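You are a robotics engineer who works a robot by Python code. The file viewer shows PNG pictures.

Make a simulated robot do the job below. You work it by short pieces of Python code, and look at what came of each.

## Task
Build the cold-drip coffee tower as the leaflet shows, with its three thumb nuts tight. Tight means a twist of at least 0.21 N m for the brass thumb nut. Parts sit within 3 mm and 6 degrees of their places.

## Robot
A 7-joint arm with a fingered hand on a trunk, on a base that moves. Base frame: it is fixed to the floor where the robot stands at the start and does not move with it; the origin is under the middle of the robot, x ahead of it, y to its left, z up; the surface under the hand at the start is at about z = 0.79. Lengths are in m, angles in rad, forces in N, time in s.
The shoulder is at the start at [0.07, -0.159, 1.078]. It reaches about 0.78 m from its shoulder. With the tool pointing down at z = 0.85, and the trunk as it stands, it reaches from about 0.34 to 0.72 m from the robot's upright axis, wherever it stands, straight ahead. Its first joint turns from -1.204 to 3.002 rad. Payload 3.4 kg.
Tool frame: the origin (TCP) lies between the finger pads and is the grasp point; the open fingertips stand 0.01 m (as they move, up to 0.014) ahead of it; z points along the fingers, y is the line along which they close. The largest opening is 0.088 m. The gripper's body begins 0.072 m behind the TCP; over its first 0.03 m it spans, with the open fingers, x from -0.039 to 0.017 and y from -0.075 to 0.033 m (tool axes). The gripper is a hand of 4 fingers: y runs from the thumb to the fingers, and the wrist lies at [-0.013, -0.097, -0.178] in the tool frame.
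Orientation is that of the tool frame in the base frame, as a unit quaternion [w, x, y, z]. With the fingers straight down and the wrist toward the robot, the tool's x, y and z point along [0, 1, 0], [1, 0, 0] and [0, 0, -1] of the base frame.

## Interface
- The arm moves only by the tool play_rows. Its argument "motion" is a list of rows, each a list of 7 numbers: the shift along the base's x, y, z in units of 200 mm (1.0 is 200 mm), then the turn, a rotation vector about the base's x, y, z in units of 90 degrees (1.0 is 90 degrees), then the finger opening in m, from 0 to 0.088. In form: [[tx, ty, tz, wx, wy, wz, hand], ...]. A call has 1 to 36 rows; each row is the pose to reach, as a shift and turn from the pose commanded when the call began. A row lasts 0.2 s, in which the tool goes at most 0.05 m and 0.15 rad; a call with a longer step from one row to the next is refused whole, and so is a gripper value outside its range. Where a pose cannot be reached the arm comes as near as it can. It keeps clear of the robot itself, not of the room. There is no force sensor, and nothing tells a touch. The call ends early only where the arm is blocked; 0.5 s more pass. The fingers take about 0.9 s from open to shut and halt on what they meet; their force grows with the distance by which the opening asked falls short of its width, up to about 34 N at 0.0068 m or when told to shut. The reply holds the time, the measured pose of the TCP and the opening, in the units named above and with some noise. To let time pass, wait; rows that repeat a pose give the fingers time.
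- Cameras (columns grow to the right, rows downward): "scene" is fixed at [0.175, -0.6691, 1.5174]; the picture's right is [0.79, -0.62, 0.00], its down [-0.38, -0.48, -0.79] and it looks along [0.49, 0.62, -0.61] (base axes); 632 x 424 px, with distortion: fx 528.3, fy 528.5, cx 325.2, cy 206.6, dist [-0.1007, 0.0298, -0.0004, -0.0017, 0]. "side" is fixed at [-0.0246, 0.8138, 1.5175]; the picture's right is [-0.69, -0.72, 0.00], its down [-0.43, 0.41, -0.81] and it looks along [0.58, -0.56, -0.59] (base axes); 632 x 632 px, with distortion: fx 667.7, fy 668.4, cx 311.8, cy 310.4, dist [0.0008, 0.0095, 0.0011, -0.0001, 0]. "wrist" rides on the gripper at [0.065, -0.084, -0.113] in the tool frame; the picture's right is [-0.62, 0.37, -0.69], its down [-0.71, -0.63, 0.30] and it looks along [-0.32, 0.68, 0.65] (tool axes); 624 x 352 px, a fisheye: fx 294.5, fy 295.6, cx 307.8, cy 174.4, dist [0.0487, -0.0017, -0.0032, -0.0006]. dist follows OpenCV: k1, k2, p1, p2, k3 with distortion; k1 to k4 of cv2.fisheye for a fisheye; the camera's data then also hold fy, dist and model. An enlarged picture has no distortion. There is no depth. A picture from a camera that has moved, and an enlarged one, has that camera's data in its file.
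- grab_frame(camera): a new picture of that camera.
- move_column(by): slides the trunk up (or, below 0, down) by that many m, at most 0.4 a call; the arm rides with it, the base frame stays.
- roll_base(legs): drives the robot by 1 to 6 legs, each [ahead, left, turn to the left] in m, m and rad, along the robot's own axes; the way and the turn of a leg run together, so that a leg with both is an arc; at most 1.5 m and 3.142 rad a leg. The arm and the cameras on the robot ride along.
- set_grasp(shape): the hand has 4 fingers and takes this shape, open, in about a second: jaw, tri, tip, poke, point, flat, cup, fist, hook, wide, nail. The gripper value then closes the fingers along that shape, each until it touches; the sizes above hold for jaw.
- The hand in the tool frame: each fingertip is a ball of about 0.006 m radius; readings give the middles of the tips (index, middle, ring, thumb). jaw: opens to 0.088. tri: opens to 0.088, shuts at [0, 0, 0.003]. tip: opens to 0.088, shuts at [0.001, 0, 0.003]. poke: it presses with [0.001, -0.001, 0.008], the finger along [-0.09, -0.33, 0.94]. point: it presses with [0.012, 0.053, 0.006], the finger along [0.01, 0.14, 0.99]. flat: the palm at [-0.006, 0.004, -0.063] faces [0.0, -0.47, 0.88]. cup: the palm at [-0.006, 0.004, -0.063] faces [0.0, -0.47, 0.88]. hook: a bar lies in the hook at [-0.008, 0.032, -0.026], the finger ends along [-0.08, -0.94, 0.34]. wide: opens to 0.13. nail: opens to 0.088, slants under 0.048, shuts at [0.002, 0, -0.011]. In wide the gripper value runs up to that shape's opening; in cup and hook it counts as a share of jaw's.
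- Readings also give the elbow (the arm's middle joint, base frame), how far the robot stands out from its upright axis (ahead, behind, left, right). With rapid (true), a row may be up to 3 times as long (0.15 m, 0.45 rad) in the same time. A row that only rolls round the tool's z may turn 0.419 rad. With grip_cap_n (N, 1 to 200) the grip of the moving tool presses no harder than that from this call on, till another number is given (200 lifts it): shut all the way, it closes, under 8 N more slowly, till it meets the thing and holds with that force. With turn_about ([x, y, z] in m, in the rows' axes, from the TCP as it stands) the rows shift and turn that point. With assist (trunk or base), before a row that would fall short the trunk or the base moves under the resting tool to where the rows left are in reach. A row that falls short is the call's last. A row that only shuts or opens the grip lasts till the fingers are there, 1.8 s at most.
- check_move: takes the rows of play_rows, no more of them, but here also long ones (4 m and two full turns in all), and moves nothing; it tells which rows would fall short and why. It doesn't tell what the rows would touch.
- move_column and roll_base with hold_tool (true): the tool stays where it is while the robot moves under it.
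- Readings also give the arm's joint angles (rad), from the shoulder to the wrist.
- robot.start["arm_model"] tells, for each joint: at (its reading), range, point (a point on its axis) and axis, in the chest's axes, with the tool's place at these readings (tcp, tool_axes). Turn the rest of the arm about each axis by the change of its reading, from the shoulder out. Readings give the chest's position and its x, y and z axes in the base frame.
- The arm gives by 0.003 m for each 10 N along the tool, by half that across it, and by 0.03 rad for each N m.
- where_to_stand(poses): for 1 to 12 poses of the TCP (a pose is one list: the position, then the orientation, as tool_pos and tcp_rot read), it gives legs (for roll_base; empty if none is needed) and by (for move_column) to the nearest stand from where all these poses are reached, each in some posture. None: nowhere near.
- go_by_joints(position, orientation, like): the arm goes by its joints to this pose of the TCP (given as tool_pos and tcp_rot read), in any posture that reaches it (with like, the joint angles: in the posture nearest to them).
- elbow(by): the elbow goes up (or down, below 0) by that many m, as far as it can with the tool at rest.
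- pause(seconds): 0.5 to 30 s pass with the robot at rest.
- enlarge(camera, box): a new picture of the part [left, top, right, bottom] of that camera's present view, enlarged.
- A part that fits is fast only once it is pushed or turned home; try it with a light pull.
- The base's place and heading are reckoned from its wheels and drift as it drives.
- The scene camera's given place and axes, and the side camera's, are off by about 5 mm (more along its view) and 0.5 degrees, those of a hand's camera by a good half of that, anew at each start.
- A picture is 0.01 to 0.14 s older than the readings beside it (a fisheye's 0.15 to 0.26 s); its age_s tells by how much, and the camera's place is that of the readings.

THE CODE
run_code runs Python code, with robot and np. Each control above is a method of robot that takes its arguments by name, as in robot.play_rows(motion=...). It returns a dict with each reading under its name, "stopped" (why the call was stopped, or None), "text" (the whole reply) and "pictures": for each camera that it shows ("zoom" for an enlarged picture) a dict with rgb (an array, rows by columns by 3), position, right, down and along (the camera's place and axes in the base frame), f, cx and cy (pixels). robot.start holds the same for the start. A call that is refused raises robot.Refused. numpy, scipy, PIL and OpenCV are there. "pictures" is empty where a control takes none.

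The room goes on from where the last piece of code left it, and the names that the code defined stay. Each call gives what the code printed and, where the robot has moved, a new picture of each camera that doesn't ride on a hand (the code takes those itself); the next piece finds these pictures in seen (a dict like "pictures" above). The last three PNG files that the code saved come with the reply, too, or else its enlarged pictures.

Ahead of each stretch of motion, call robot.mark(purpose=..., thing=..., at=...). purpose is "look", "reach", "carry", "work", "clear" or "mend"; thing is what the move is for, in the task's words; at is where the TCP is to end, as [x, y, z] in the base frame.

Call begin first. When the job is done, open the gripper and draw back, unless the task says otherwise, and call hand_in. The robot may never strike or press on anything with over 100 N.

Request:
begin()

```text
The code runs in /workdir/runs/start0.
time: 0.0
tool_pos: [0.44, 0.1242, 1.1342]
tcp_rot: [0.0, 0.707, 0.708, 0.0]
opening: 0.0879
shape: jaw
fingertips: [[0.0054, 0.0486, 0.0019], [-0.0082, 0.0495, 0.0025], [-0.0223, 0.0508, 0.0004], [-0.0008, -0.0503, 0.0016]]
joint angles: [2.464, 0.126, 1.363, 1.539, 1.826, 1.408, -1.773]
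elbow: [0.2508, -0.1665, 1.2971]
trunk travel left (down, up): [-0.7, 0.14]
robot x, y, heading: [-0.0001, 0.0011, 0.001]
stands out: [0.504, 0.225, 0.221, 0.226]
chest position: [0.0004, -0.0006, 1.0775]
chest axes: [[1.0, 0.0, -0.0005], [0.0, 1.0, 0.0004], [0.0005, -0.0004, 1.0]]
at 0 s; pictures: scene, side
```

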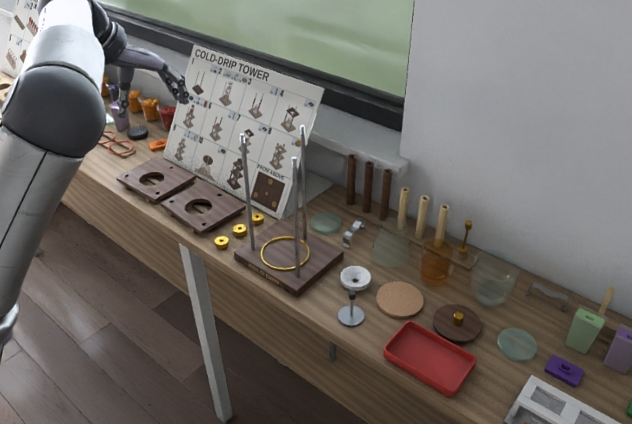

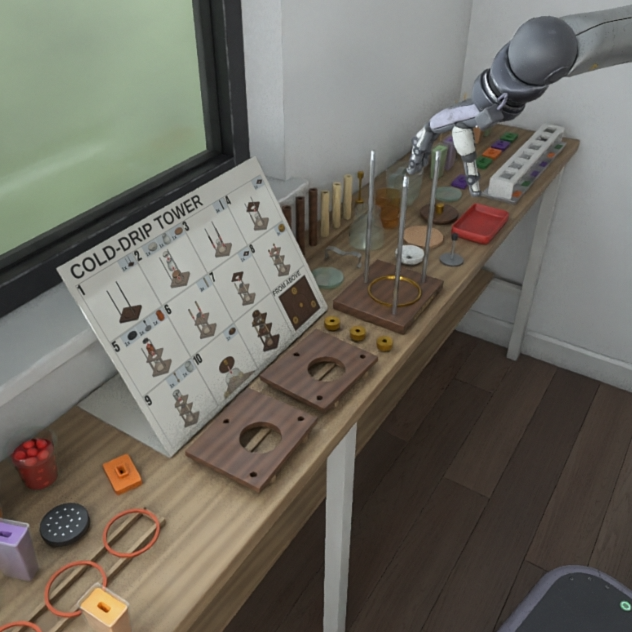

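```python
from PIL import Image
import os
print(robot.start.keys())
print(robot.start['arm_model'])
def save(im,name):
    Image.fromarray(im).save(name)
r=robot.enlarge(camera='side',box=[50,150,340,460])
print(r['text'])
z=r['pictures']['zoom']; print(z['rgb'].shape, {k:v for k,v in z.items() if k!='rgb'})
save(z['rgb'],'a.png')
r=robot.enlarge(camera='scene',box=[155,35,335,225])
z=r['pictures']['zoom']; print(z['rgb'].shape, {k:v for k,v in z.items() if k!='rgb'})
save(z['rgb'],'b.png')
```

```text
dict_keys(['stopped', 'text', 'time', 'tool_pos', 'tcp_rot', 'opening', 'shape', 'fingertips', 'joint angles', 'elbow', 'trunk travel left (down, up)', 'robot x, y, heading', 'stands out', 'chest position', 'chest axes', 'pictures', 'arm_model'])
{'at': [2.46423, 0.12497, 1.36397, 1.5399, 1.82509, 1.40848, -1.77308], 'range': [[-1.15192, 2.96706], [-0.40143, 2.56563], [-2.56563, 2.56563], [0.03491, 2.51327], [-2.86234, 2.86234], [-2.00713, 2.00713], [-3.00197, 3.00197]], 'point': [[0.0695, -0.0917, 0.0003], [0.0695, -0.1584, 0.0004], [0.1216, -0.1688, 0.0653], [0.2501, -0.1654, 0.2158], [0.2915, -0.0794, 0.2369], [0.3423, 0.1128, 0.2349], [0.3754, 0.1128, 0.191]], 'axis': [[0.0, -1.0, 0.0004], [0.7795, -0.0003, -0.6264], [0.6215, -0.1243, 0.7735], [-0.7469, 0.204, 0.6329], [0.2556, 0.9667, -0.01], [-0.782, 0.2006, -0.59], [0.6022, -0.0003, -0.7983]], 'slides': [False, False, False, False, False, False, False], 'tcp': [0.4393, 0.1253, 0.0572], 'tool_axes': [[0.0, 1.0, -0.0003], [1.0, 0.0, 0.0005], [0.0005, -0.0003, -1.0]]}
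2.04 times; it has an f, cx and cy of its own
(632, 632, 3) {'position': array([-0.0246,  0.8138,  1.5175]), 'right': array([-0.6928, -0.7212,  0.    ]), 'down': array([-0.4261,  0.4093, -0.8068]), 'along': array([ 0.5818, -0.5589, -0.5908]), 'f': 1362.5, 'cx': 554.2, 'cy': 327.2, 'age_s': 0.113}
(421, 632, 3) {'position': array([ 0.175 , -0.6691,  1.5174]), 'right': array([ 0.7854, -0.619 ,  0.    ]), 'down': array([-0.3758, -0.4768, -0.7947]), 'along': array([ 0.4919,  0.6241, -0.6071]), 'f': 1150.8, 'cx': 493.8, 'cy': 380.7, 'age_s': 0.108}
at 0 s; pictures: a.png, b.png
```

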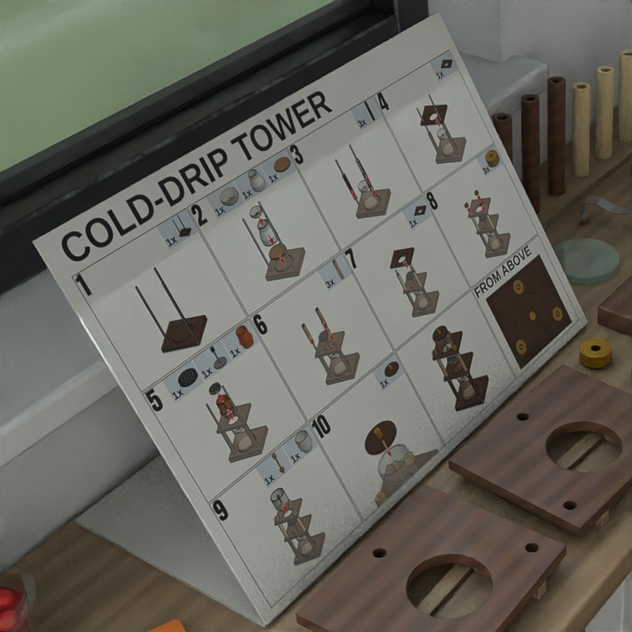

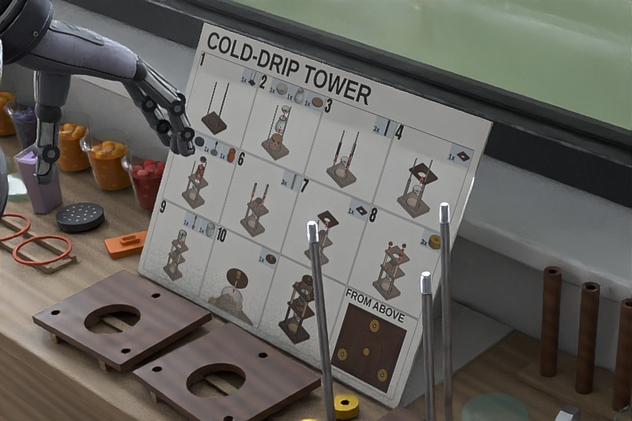

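```python
def zoom(cam,box,name=None):
    r=robot.enlarge(camera=cam,box=[int(b) for b in box])
    z=r['pictures']['zoom']
    if name: save(z['rgb'],name)
    return z
zoom('side',[75,235,180,340],'a.png')
zoom('side',[135,200,240,305],'b.png')
zoom('side',[200,165,305,270],'c.png')
```

```text
at 0 s; pictures: a.png, b.png, c.png
```

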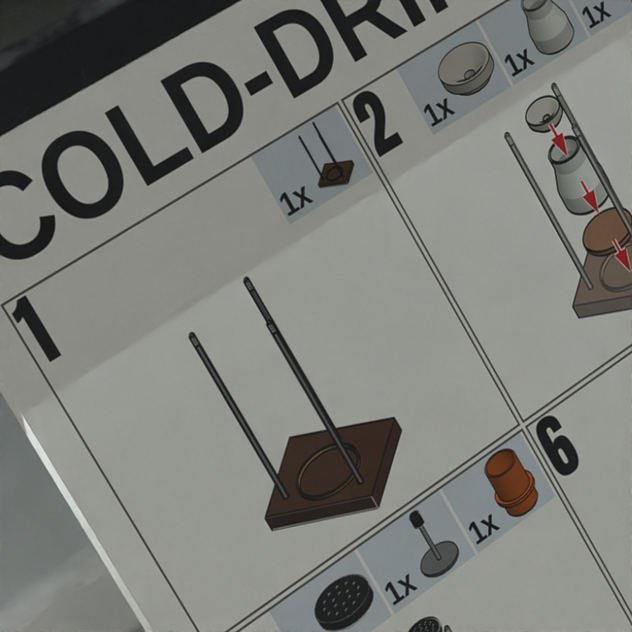

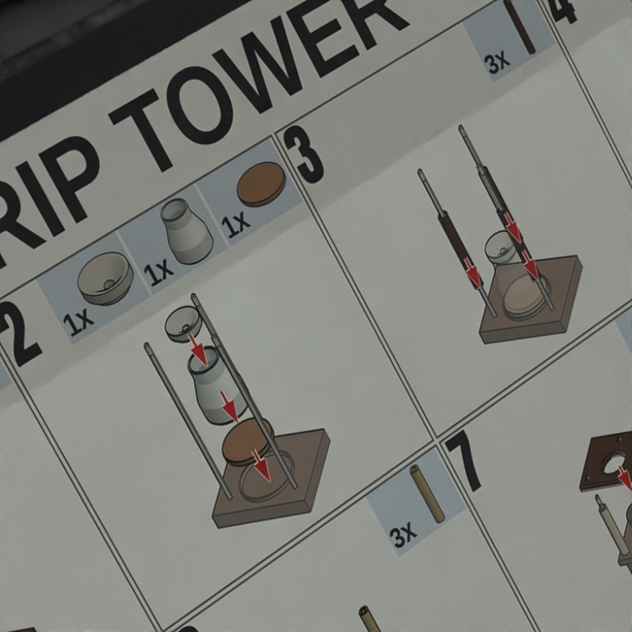

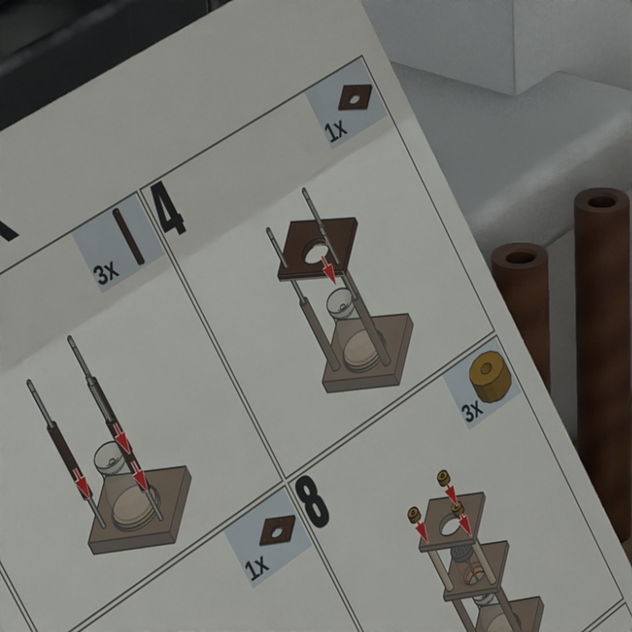

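```python
zoom('side',[110,285,215,390],'a.png')
zoom('side',[140,335,245,440],'b.png')
zoom('side',[220,235,325,340],'c.png')
```

```text
at 0 s; pictures: a.png, b.png, c.png
```

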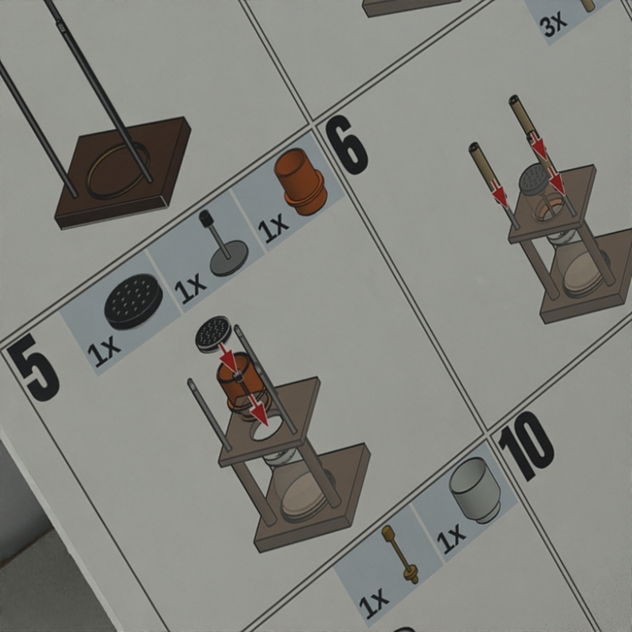

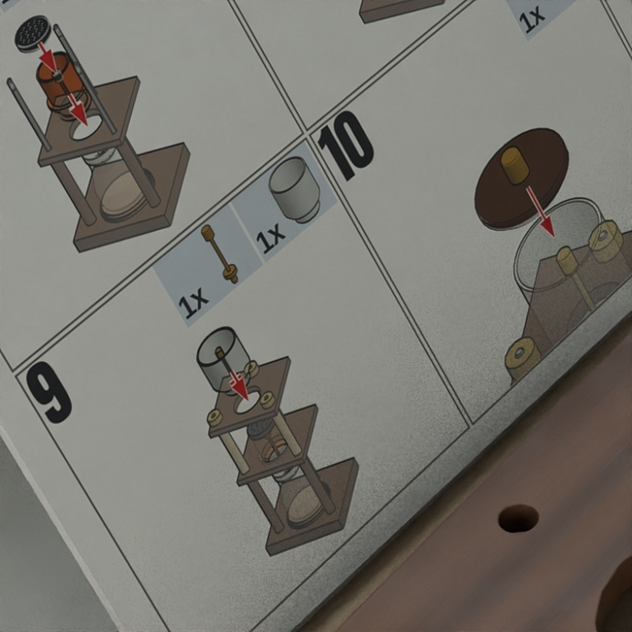

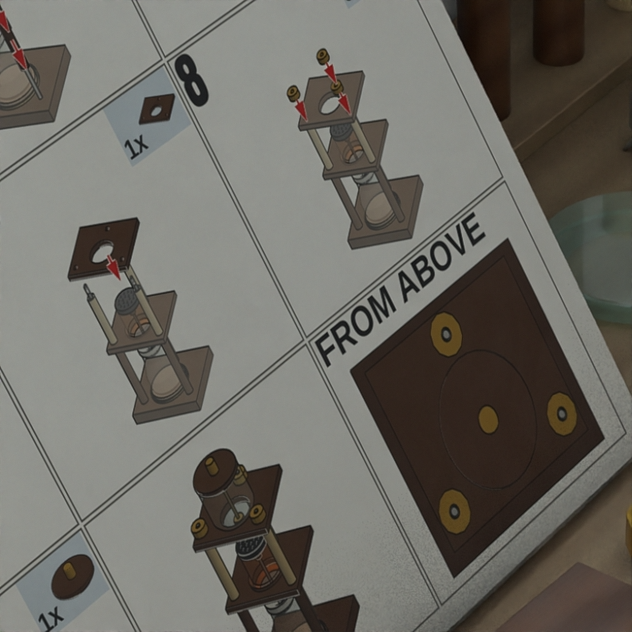

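```python
zoom('scene',[300,140,470,290],'a.png')
zoom('scene',[400,190,560,320],'b.png')
zoom('scene',[320,250,500,380],'c.png')
```

```text
at 0 s; pictures: a.png, b.png, c.png
```

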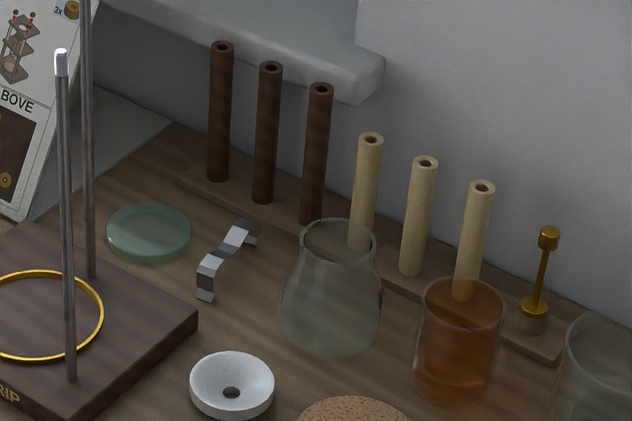

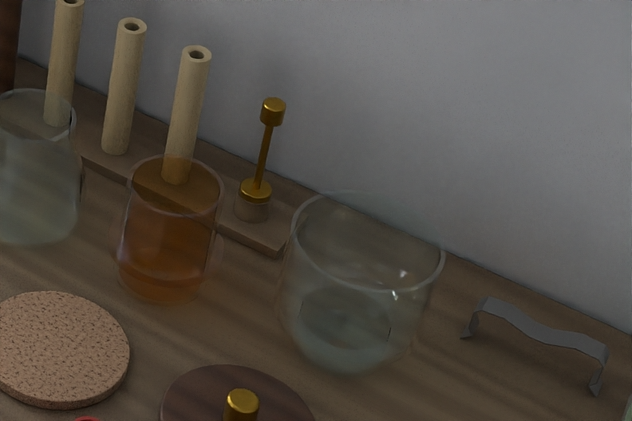

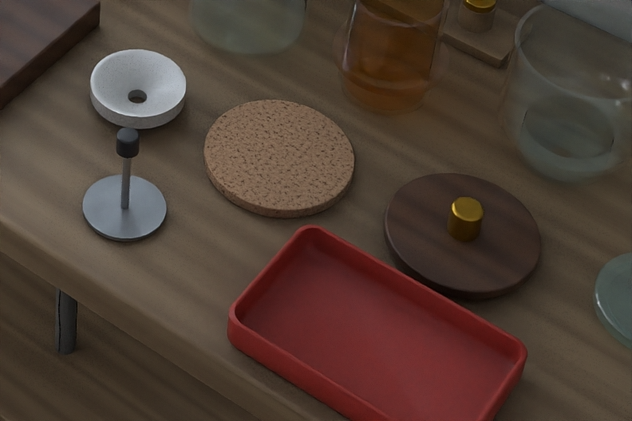

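```python
zoom('side',[275,140,445,310],'a.png')
zoom('side',[370,130,520,280],'b.png')
zoom('side',[300,230,460,390],'c.png')
```

```text
at 0 s; pictures: a.png, b.png, c.png
```

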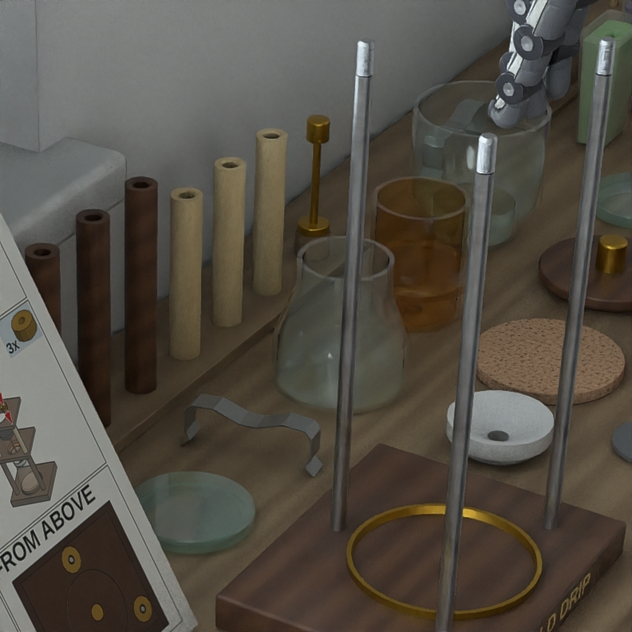

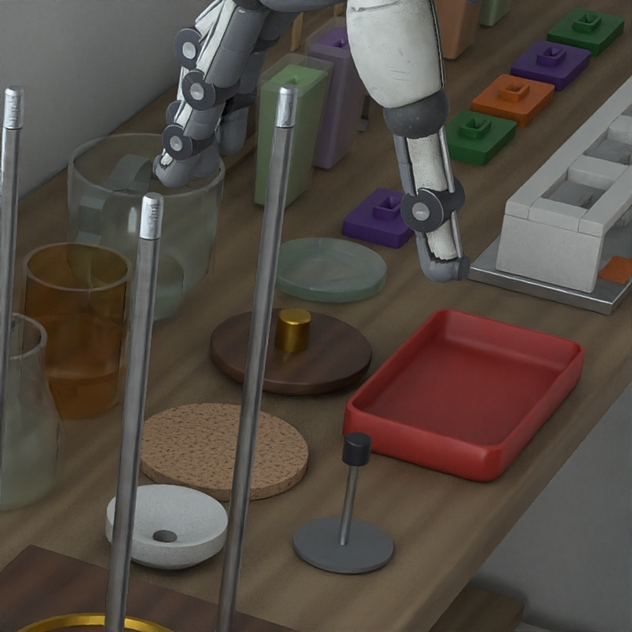

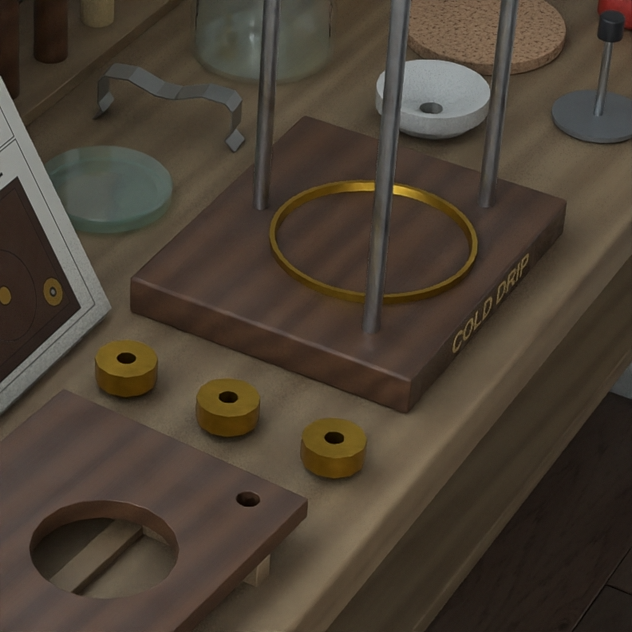

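```python
zoom('side',[175,315,385,525],'a.png')
zoom('side',[0,420,200,620],'b.png')
zoom('scene',[100,120,280,260],'c.png')
```

```text
at 0 s; pictures: a.png, b.png, c.png
```

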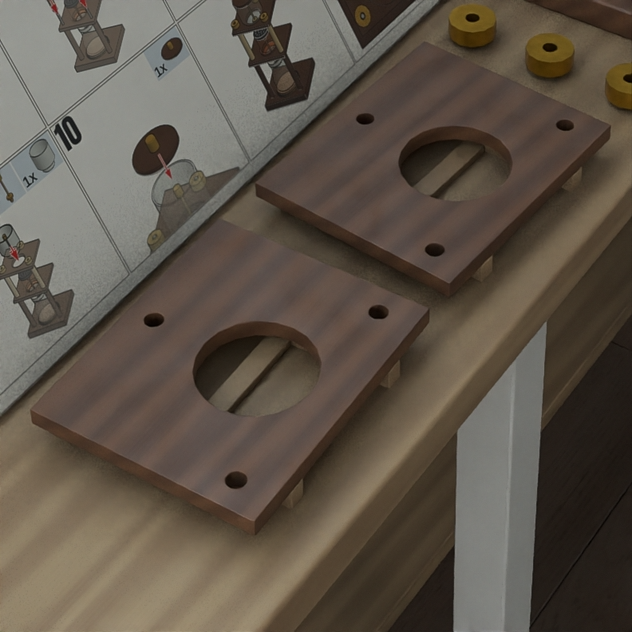

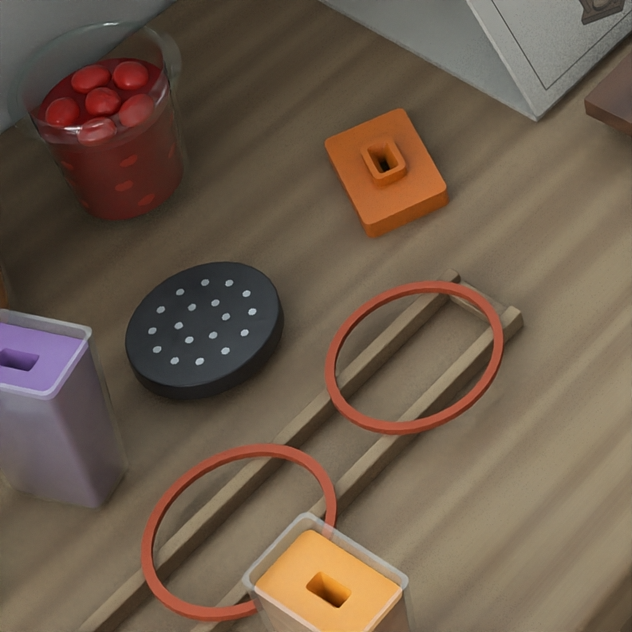

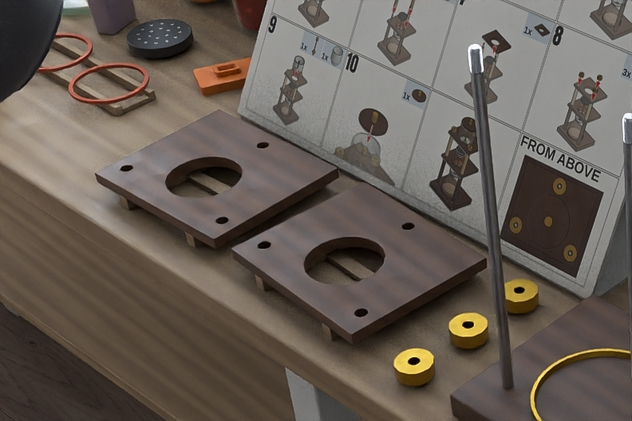

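```python
import cv2, json, pickle
from scipy.spatial.transform import Rotation as Rot
from scipy.optimize import least_squares
np.set_printoptions(precision=4,suppress=True,linewidth=150)
r=robot.grab_frame(camera='wrist')
print(r['text']); w=r['pictures']['wrist']; print({k:v for k,v in w.items() if k!='rgb'})
save(cv2.resize(w['rgb'],None,fx=2,fy=2,interpolation=cv2.INTER_CUBIC),'a.png')
for c in ['scene','side']:
    print({k:v for k,v in robot.start['pictures'][c].items() if k!='rgb'})
z=zoom('wrist',[150,0,474,352],'b.png'); print({k:v for k,v in z.items() if k!='rgb'}, z['rgb'].shape)
print(os.getcwd(), os.listdir('.'))
```

```text
taken
{'position': array([0.355 , 0.1897, 1.246 ]), 'right': array([ 0.3691, -0.6199,  0.6924]), 'down': array([-0.6303, -0.7145, -0.3037]), 'along': array([ 0.683 , -0.3244, -0.6544]), 'f': 294.5, 'cx': 307.8, 'cy': 174.4, 'fy': 295.6, 'dist': array([ 0.0487, -0.0017, -0.0032, -0.0006]), 'model': 'fisheye', 'age_s': 0.258}
{'position': array([ 0.175 , -0.6691,  1.5174]), 'right': array([ 0.7854, -0.619 ,  0.    ]), 'down': array([-0.3758, -0.4768, -0.7947]), 'along': array([ 0.4919,  0.6241, -0.6071]), 'f': 528.3, 'cx': 325.2, 'cy': 206.6, 'fy': 528.5, 'dist': array([-0.1007,  0.0298, -0.0004, -0.0017,  0.    ]), 'model': 'radial', 'age_s': 0.108}
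{'position': array([-0.0246,  0.8138,  1.5175]), 'right': array([-0.6928, -0.7212,  0.    ]), 'down': array([-0.4261,  0.4093, -0.8068]), 'along': array([ 0.5818, -0.5589, -0.5908]), 'f': 667.7, 'cx': 311.8, 'cy': 310.4, 'fy': 668.4, 'dist': array([ 0.0008,  0.0095,  0.0011, -0.0001,  0.    ]), 'model': 'radial', 'age_s': 0.113}
{'position': array([0.355 , 0.1897, 1.246 ]), 'right': array([ 0.3691, -0.6199,  0.6924]), 'down': array([-0.6303, -0.7145, -0.3037]), 'along': array([ 0.683 , -0.3244, -0.6544]), 'f': 420.0, 'cx': 302.7, 'cy': 308.2, 'age_s': 0.258} (624, 624, 3)
/workdir/runs/start0 ['now.json', '.link', '.new', 'a.png', '.mark', 'c.png', '.shown', 'printed.txt', 'pics', 'b.png']
at 0 s; pictures: a.png, b.png
```

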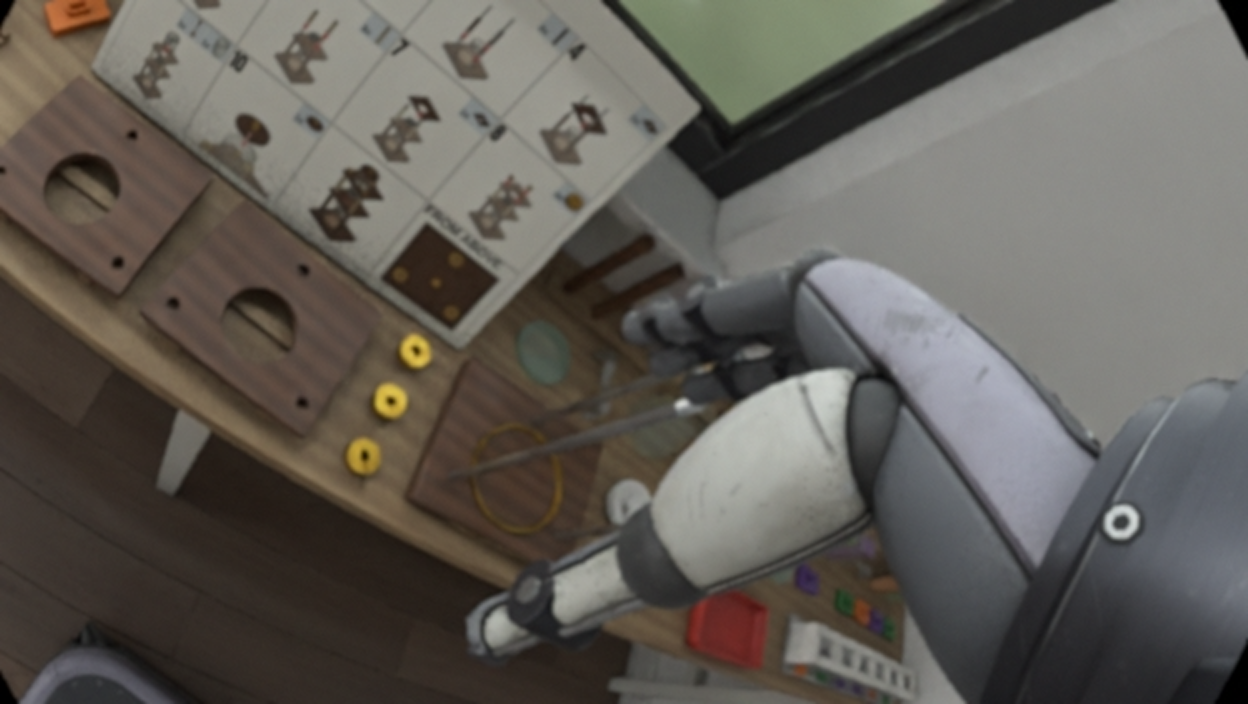

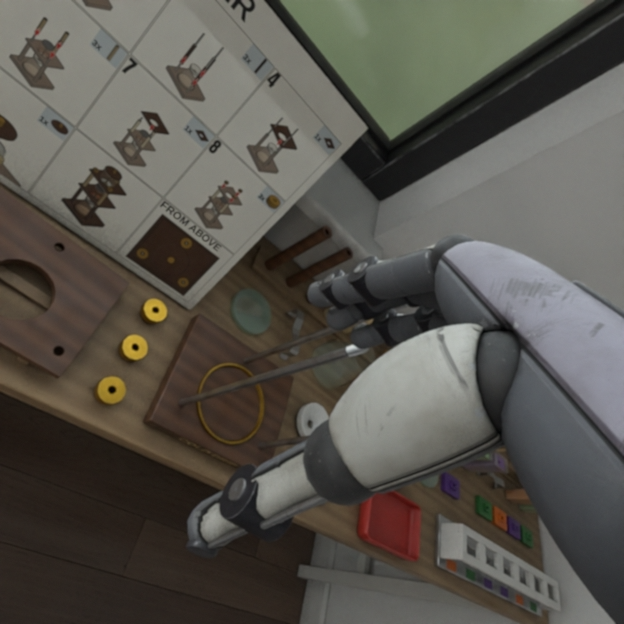

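```python
Z={}
def zz(key,cam,box,name=None):
    z=zoom(cam,box,name); z['cam']=cam; Z[key]=z; return z
def Rc(p): return np.array([p['right'],p['down'],p['along']],float).T
def ray(p,u,v):
    if 'dist' in p:
        K=np.array([[p['f'],0,p['cx']],[0,p['fy'],p['cy']],[0,0,1.]])
        pt=np.array([[[u,v]]],float)
        if p['model']=='fisheye': x=cv2.fisheye.undistortPoints(pt,K,np.array(p['dist']))[0,0]
        else: x=cv2.undistortPoints(pt,K,np.array(p['dist']))[0,0]
        d=np.array([x[0],x[1],1])
    else:
        d=np.array([(u-p['cx'])/p['f'],(v-p['cy'])/p['f'],1])
    d=Rc(p)@d
    return np.array(p['position'],float),d/np.linalg.norm(d)
def tri(*rays):
    A=np.zeros((3,3));b=np.zeros(3)
    for o,d in rays:
        M=np.eye(3)-np.outer(d,d);A+=M;b+=M@o
    P=np.linalg.solve(A,b)
    e=[np.linalg.norm(np.cross(P-o,d)) for o,d in rays]
    return P,np.array(e)
def onz(r,z):
    o,d=r; return o+d*(z-o[2])/d[2]
zz('sc1','scene',[300,140,470,290]);zz('sc2','scene',[400,190,560,320]);zz('sc3','scene',[320,250,500,380]);zz('sc4','scene',[100,120,280,260]);zz('sc0','scene',[155,35,335,225])
zz('sd1','side',[275,140,445,310]);zz('sd2','side',[370,130,520,280]);zz('sd3','side',[300,230,460,390]);zz('sd4','side',[175,315,385,525]);zz('sd5','side',[0,420,200,620])
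zz('w0','wrist',[150,0,474,352])
obs={
'rodL_top':[('sc4',475,46),('sd1',487,136),('w0',349,350)],
'rodR_top':[('sc1',61,51),('sd1',607,40)],
'rodB_top':[('sc0',445,204),('sd1',365,42)],
'rodL_bot':[('sc4',507,386),('sd3',371,331)],
'rodR_bot':[('sc1',71,379),('sd3',487,205)],
'rodB_bot':[('sc1',91,276),('sd3',261,206)],
'nut1':[('sc4',414,361),('sd3',334,437),('w0',112,389)],
'nut2':[('sc4',468,324),('sd3',228,397),('w0',136,347)],
'nut3':[('sc4',520,290),('sd3',126,358),('w0',155,310)],
'p1_R':[('sc4',361,313),('sd4',565,125),('w0',59,350)],
'p1_L':[('sc4',264,245),('sd4',435,249)],
'p1_B':[('sc4',408,226),('sd4',365,118),('w0',60,247)],
'p2_R':[('sc4',222,220),('sd4',379,312)],
'p2_L':[('sc4',126,168),('sd4',236,480)],
'p2_B':[('sc4',263,145),('sd4',154,319)],
'd1':[('sc1',222,46),('sd1',42,249)],
'd2':[('sc1',271,67),('sd1',93,215)],
'd3':[('sc1',322,88),('sd1',141,183)],
'l1':[('sc1',371,139),('sd1',187,193)],
'l2':[('sc1',425,162),('sd1',230,163)],
'l3':[('sc1',482,187),('sd1',271,134)],
'valve':[('sc1',549,231),('sd1',318,120)],
'filt':[('sc3',127,134),('sd2',357,440)],
'lidknob':[('sc3',467,207),('sd2',293,316)],
'cork':[('sc3',279,153),('sd2',222,446)],
'funnel':[('sc3',138,80),('sd2',167,516)],
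'carafe':[('sc1',338,243),('sd1',346,259)],
'amber':[('sc2',175,186),('sd2',78,265)],
'res':[('sc2',367,240),('sd2',146,163)],
'disc':[('sc4',160,34),('sd5',204,324)],
}
for k,o in obs.items():
    P,e=tri(*[ray(Z[a],u,v) for a,u,v in o[:2]])
    s=f'{k:10s} {P} {e*1000}'
    if len(o)>2:
        oo,d=ray(Z[o[2][0]],*o[2][1:]); s+=f' wrist err {(P-oo-d*((P-oo)@d))*1000}'
    print(s)
```

```text
rodL_top   [0.5597 0.0458 1.0699] [5.8887 5.8887] wrist err [ 4.7446 -3.5719  7.8791]
rodR_top   [ 0.5866 -0.071   1.0695] [6.3057 6.3057]
rodB_top   [0.6617 0.0082 1.0687] [6.2819 6.2819]
rodL_bot   [0.5573 0.0459 0.8069] [6.8194 6.8194]
rodR_bot   [ 0.5844 -0.0718  0.8072] [7.1158 7.1158]
rodB_bot   [0.6596 0.0072 0.8066] [7.1993 7.1993]
nut1       [0.5218 0.1116 0.8032] [6.531 6.531] wrist err [-2.7538 -0.5207 -0.9652]
nut2       [0.5726 0.1239 0.8028] [6.6111 6.6111] wrist err [-3.0253  0.8248 -1.6359]
nut3       [0.6239 0.1356 0.802 ] [6.8604 6.8604] wrist err [-2.1319 -0.2052 -1.2802]
p1_R       [0.5147 0.1744 0.8096] [6.4083 6.4083] wrist err [-3.0315 -0.942  -1.1021]
p1_L       [0.495  0.2928 0.8097] [5.9474 5.9474]
p1_B       [0.5942 0.2487 0.8091] [6.705 6.705] wrist err [-2.8011 -0.3976 -1.6113]
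p2_R       [0.4831 0.343  0.8095] [5.4912 5.4912]
p2_L       [0.452  0.4594 0.8092] [5.2951 5.2951]
p2_B       [0.5554 0.4246 0.8084] [5.9706 5.9706]
d1         [0.8262 0.0581 0.9197] [8.2476 8.2476]
d2         [0.8364 0.0128 0.9194] [8.3576 8.3576]
d3         [ 0.8468 -0.0321  0.9191] [8.171 8.171]
l1         [ 0.8564 -0.0772  0.8941] [8.6269 8.6269]
l2         [ 0.8666 -0.1217  0.8941] [8.5882 8.5882]
l3         [ 0.8771 -0.1667  0.8937] [8.8598 8.8598]
valve      [ 0.8884 -0.2199  0.8819] [8.894 8.894]
filt       [ 0.6106 -0.1981  0.8492] [7.3606 7.3606]
lidknob    [ 0.7451 -0.3315  0.8156] [8.4385 8.4385]
cork       [ 0.7067 -0.2261  0.7943] [7.9973 7.9973]
funnel     [ 0.6723 -0.138   0.8056] [7.1137 7.1137]
carafe     [ 0.779  -0.1257  0.8653] [8.4257 8.4257]
amber      [ 0.8046 -0.2203  0.8614] [8.965 8.965]
res        [ 0.8466 -0.3241  0.8712] [9.4147 9.4147]
disc       [0.5663 0.6757 0.7986] [4.9284 4.9284]
at 0 s; pictures: 029_zoom.png, 030_zoom.png, 031_zoom.png
```

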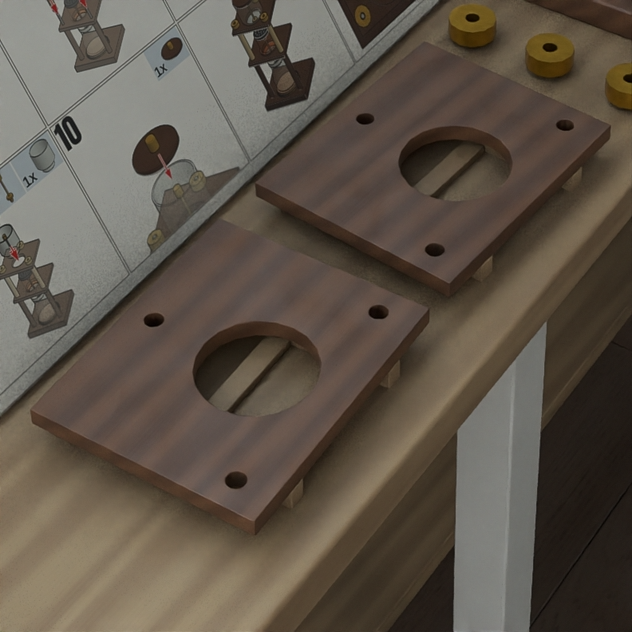

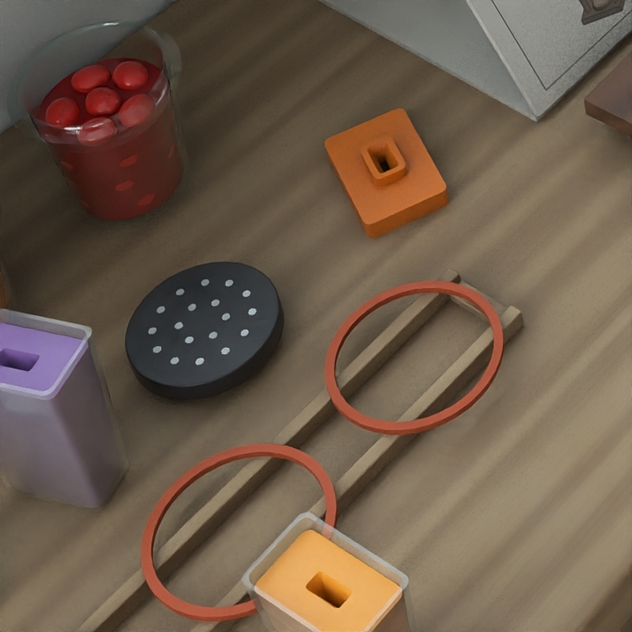

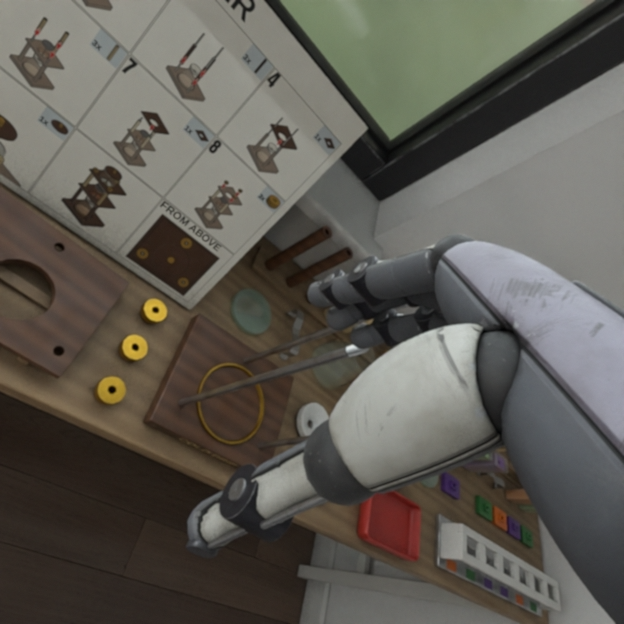

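```python
CAL={'scene':np.zeros(6),'side':np.zeros(6),'wrist':np.zeros(6)}
Rt_wc=None
def q2R(q): return Rot.from_quat([q[1],q[2],q[3],q[0]]).as_matrix()
def R2q(R):
    q=Rot.from_matrix(R).as_quat(); return np.array([q[3],q[0],q[1],q[2]])
def rv(v): return Rot.from_rotvec(v).as_matrix()
def campose(p,cal=None):
    cal=cal or CAL
    c=cal[p['cam']]; R=Rc(p); o=np.array(p['position'],float)
    U,S,Vt=np.linalg.svd(R); R=U@Vt
    o=o+R@c[:3]; R=R@rv(c[3:])     # corrections in the camera's own axes
    if p['cam']=='wrist' and 'stand' in p:
        T=cal.get(p['stand'],np.zeros(3)); Rz=rv([0,0,T[2]])
        o=Rz@o+np.array([T[0],T[1],0]); R=Rz@R
    return o,R
def proj(p,P,cal=None):
    o,R=campose(p,cal); X=(np.atleast_2d(P)-o)@R
    uv=np.stack([p['f']*X[:,0]/X[:,2]+p['cx'],p['f']*X[:,1]/X[:,2]+p['cy']],1)
    return uv if np.ndim(P)>1 else uv[0]
def ray(p,u,v,cal=None):
    o,R=campose(p,cal); d=R@np.array([(u-p['cx'])/p['f'],(v-p['cy'])/p['f'],1]); return o,d/np.linalg.norm(d)
obs['rodL_top']=obs['rodL_top'][:2]+[('w0',349,350)]
names=[k for k in obs if k not in('cork','funnel','carafe','amber','res')]
P0=np.array([tri(*[ray(Z[a],u,v) for a,u,v in obs[k][:2]])[0] for k in names])
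def res(x):
    cal={'scene':x[:6],'side':x[6:12],'wrist':x[12:18]}; P=dict(zip(names,x[18:].reshape(-1,3))); r=[]
    for k in names:
        for a,u,v in obs[k]:
            if k=='rodL_top' and a=='w0': continue
            r+=list((proj(Z[a],P[k],cal)-[u,v])/(0.8 if a!='w0' else 0.7))
    for c,s in(('scene',1),('side',1),('wrist',.55)):
        r+=list(cal[c][:3]/(np.array([.003,.003,.005])*s))+list(cal[c][3:]/(0.006*s))
    for n in 'LRB': r+=list((P[f'rod{n}_top']-P[f'rod{n}_bot'])[:2]/0.0004)
    for g in(['rodL_top','rodR_top','rodB_top'],['nut1','nut2','nut3'],['p1_R','p1_L','p1_B','p2_R','p2_L','p2_B'],['d1','d2','d3'],['l1','l2','l3']):
        zs=np.array([P[k][2] for k in g]); r+=list((zs-zs.mean())/0.0002)
    return np.array(r)
s=least_squares(res,np.r_[np.zeros(18),P0.ravel()],x_scale=0.001)
CAL={'scene':s.x[:6],'side':s.x[6:12],'wrist':s.x[12:18]}
print(CAL, np.sqrt(np.mean(s.fun**2)))
PT=dict(zip(names,s.x[18:].reshape(-1,3)))
for k,o in obs.items():
    P,e=tri(*[ray(Z[a],u,v) for a,u,v in o[:2]]); print(f'{k:10s} {P} {e*1000}')
```

```text
{'scene': array([ 0.0001, -0.0005, -0.0018,  0.009 ,  0.0045, -0.0091]), 'side': array([ 0.0002,  0.001 ,  0.0022, -0.0008,  0.002 ,  0.0036]), 'wrist': array([ 0.    , -0.0001, -0.0003,  0.0008,  0.0002,  0.0001])} 0.36626077016886943
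rodL_top   [0.5601 0.0463 1.0724] [0.0196 0.0196]
rodR_top   [ 0.5871 -0.0706  1.0719] [0.0264 0.0264]
rodB_top   [0.6619 0.0082 1.072 ] [0.3013 0.3013]
rodL_bot   [0.5598 0.0467 0.8092] [0.0495 0.0495]
rodR_bot   [ 0.587  -0.071   0.8094] [0.0794 0.0794]
rodB_bot   [0.6619 0.0078 0.8098] [0.2297 0.2297]
nut1       [0.5244 0.1125 0.8055] [0.0969 0.0969]
nut2       [0.575  0.1247 0.8056] [0.0759 0.0759]
nut3       [0.6263 0.1362 0.8053] [0.0908 0.0908]
p1_R       [0.5172 0.1753 0.812 ] [0.1887 0.1887]
p1_L       [0.4974 0.2936 0.8124] [0.1179 0.1179]
p1_B       [0.5964 0.2493 0.8125] [0.2094 0.2094]
p2_R       [0.4856 0.3437 0.8123] [0.1539 0.1539]
p2_L       [0.4544 0.46   0.8122] [0.0981 0.0981]
p2_B       [0.5576 0.4249 0.8122] [0.0998 0.0998]
d1         [0.827  0.0579 0.9247] [0.3451 0.3451]
d2         [0.8372 0.0126 0.9243] [0.3025 0.3025]
d3         [ 0.8476 -0.0322  0.9241] [0.0357 0.0357]
l1         [ 0.8573 -0.0773  0.899 ] [0.1943 0.1943]
l2         [ 0.8675 -0.1218  0.899 ] [0.0059 0.0059]
l3         [ 0.878  -0.1667  0.8986] [0.123 0.123]
valve      [ 0.8894 -0.2199  0.8868] [0.0556 0.0556]
filt       [ 0.6129 -0.1975  0.8513] [0.1068 0.1068]
lidknob    [ 0.7473 -0.3312  0.8186] [0.2024 0.2024]
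cork       [ 0.7092 -0.2257  0.7972] [0.2765 0.2765]
funnel     [ 0.6747 -0.1375  0.8085] [0.7241 0.7241]
carafe     [ 0.7805 -0.1256  0.8694] [0.239 0.239]
amber      [ 0.8061 -0.2202  0.8654] [0.4148 0.4148]
res        [ 0.8479 -0.3241  0.8754] [0.4414 0.4414]
disc       [0.5683 0.6751 0.8035] [0.4707 0.4707]
at 0 s; pictures: none, as the robot has not moved
```

```python
def zat(cam,P,half=None,n=1,key=None):
    """six-times zoom round a world point"""
    b=BASEPIC[cam] if cam!='wrist' else None
    if cam=='wrist':
        b=robot.grab_frame(camera='wrist')['pictures']['wrist']; b['cam']='wrist'; b['stand']=STAND
    o,R=campose(b); X=(np.array(P)-o)@R
    K=np.array([[b['f'],0,b['cx']],[0,b['fy'],b['cy']],[0,0,1.]])
    if cam=='wrist':
        uv=cv2.fisheye.projectPoints(X.reshape(1,1,3),np.zeros(3),np.zeros(3),K,np.array(b['dist']))[0].ravel()
    else: uv=cv2.projectPoints(X.reshape(1,1,3),np.zeros(3),np.zeros(3),K,np.array(b['dist']))[0].ravel()
    H,W=b['rgb'].shape[:2]
    h=half or 52; hv=h*(2/3) if cam=='scene' else h
    u=min(max(uv[0],h),W-h); v=min(max(uv[1],hv),H-hv)
    box=[round(u-h),round(v-hv),round(u+h),round(v+hv)]
    zs=[zoom(cam,box) for i in range(n)]
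    z=zs[-1]; z['cam']=cam; z['box']=box
    if cam=='wrist': z['stand']=STAND
    if n>1: z['rgb']=np.mean([q['rgb'] for q in zs],0).astype(np.uint8)
    if key: Z[key]=z
    return z
STAND='s0'
BASEPIC={c:dict(robot.start['pictures'][c],cam=c) for c in('scene','side')}
def enh(im,lo=0.5,hi=99.5,g=0.8):
    a,b=np.percentile(im,[lo,hi]); return (np.clip((im.astype(float)-a)/(b-a),0,1)**g*255).astype(np.uint8)
def show(ps,name,curves=(),pts=(),sc=1.5,e=True,crop=None,ticks=True):
    outs=[]
    if isinstance(ps,dict): ps=[ps]
    for p in ps:
        im=enh(p['rgb']) if e else p['rgb'].copy()
        im=cv2.resize(im,None,fx=sc,fy=sc,interpolation=cv2.INTER_CUBIC)
        for i,c in enumerate(curves):
            uv=(proj(p,np.array(c))+0.5)*sc-0.5
            col=[(255,0,0),(0,255,0),(0,160,255),(255,255,0),(255,0,255)][i%5]
            for q in uv:
                if abs(q).max()<5000: cv2.circle(im,(int(q[0]*16),int(q[1]*16)),12,col,-1,cv2.LINE_AA,4)
        for P in pts:
            q=(proj(p,np.array(P))+0.5)*sc-0.5
            if abs(q).max()<5000: cv2.drawMarker(im,(int(round(q[0])),int(round(q[1]))),(255,0,255),cv2.MARKER_CROSS,9,1)
        if ticks:
            for t in range(0,640,50):
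                x=int(t*sc); cv2.line(im,(x,0),(x,6),(255,255,0),1); cv2.putText(im,str(t),(x+2,16),0,0.35,(255,255,0),1)
                cv2.line(im,(0,x),(6,x),(255,255,0),1); cv2.putText(im,str(t),(8,x+4),0,0.35,(255,255,0),1)
        outs.append(im)
    H=max(o.shape[0] for o in outs)
    save(np.hstack([np.pad(o,((0,H-o.shape[0]),(0,0),(0,0))) for o in outs]),name)
def circ(c,r,z=None,n=60):
    t=np.linspace(0,2*np.pi,n,endpoint=False); z=c[2] if z is None else z
    return np.stack([c[0]+r*np.cos(t),c[1]+r*np.sin(t),z+0*t],1)
for k,P,nm in(('carafe',[.7805,-.1256,.83],'a.png'),('amber',[.8061,-.2202,.83],'b.png'),('res',[.8479,-.3241,.835],'c.png')):
    a=zat('scene',P,n=4,key=k+'_sc'); b=zat('side',P,n=4,key=k+'_sd'); show([a,b],nm,sc=1.4)
```

```text
at 0 s; pictures: a.png, b.png, c.png
```

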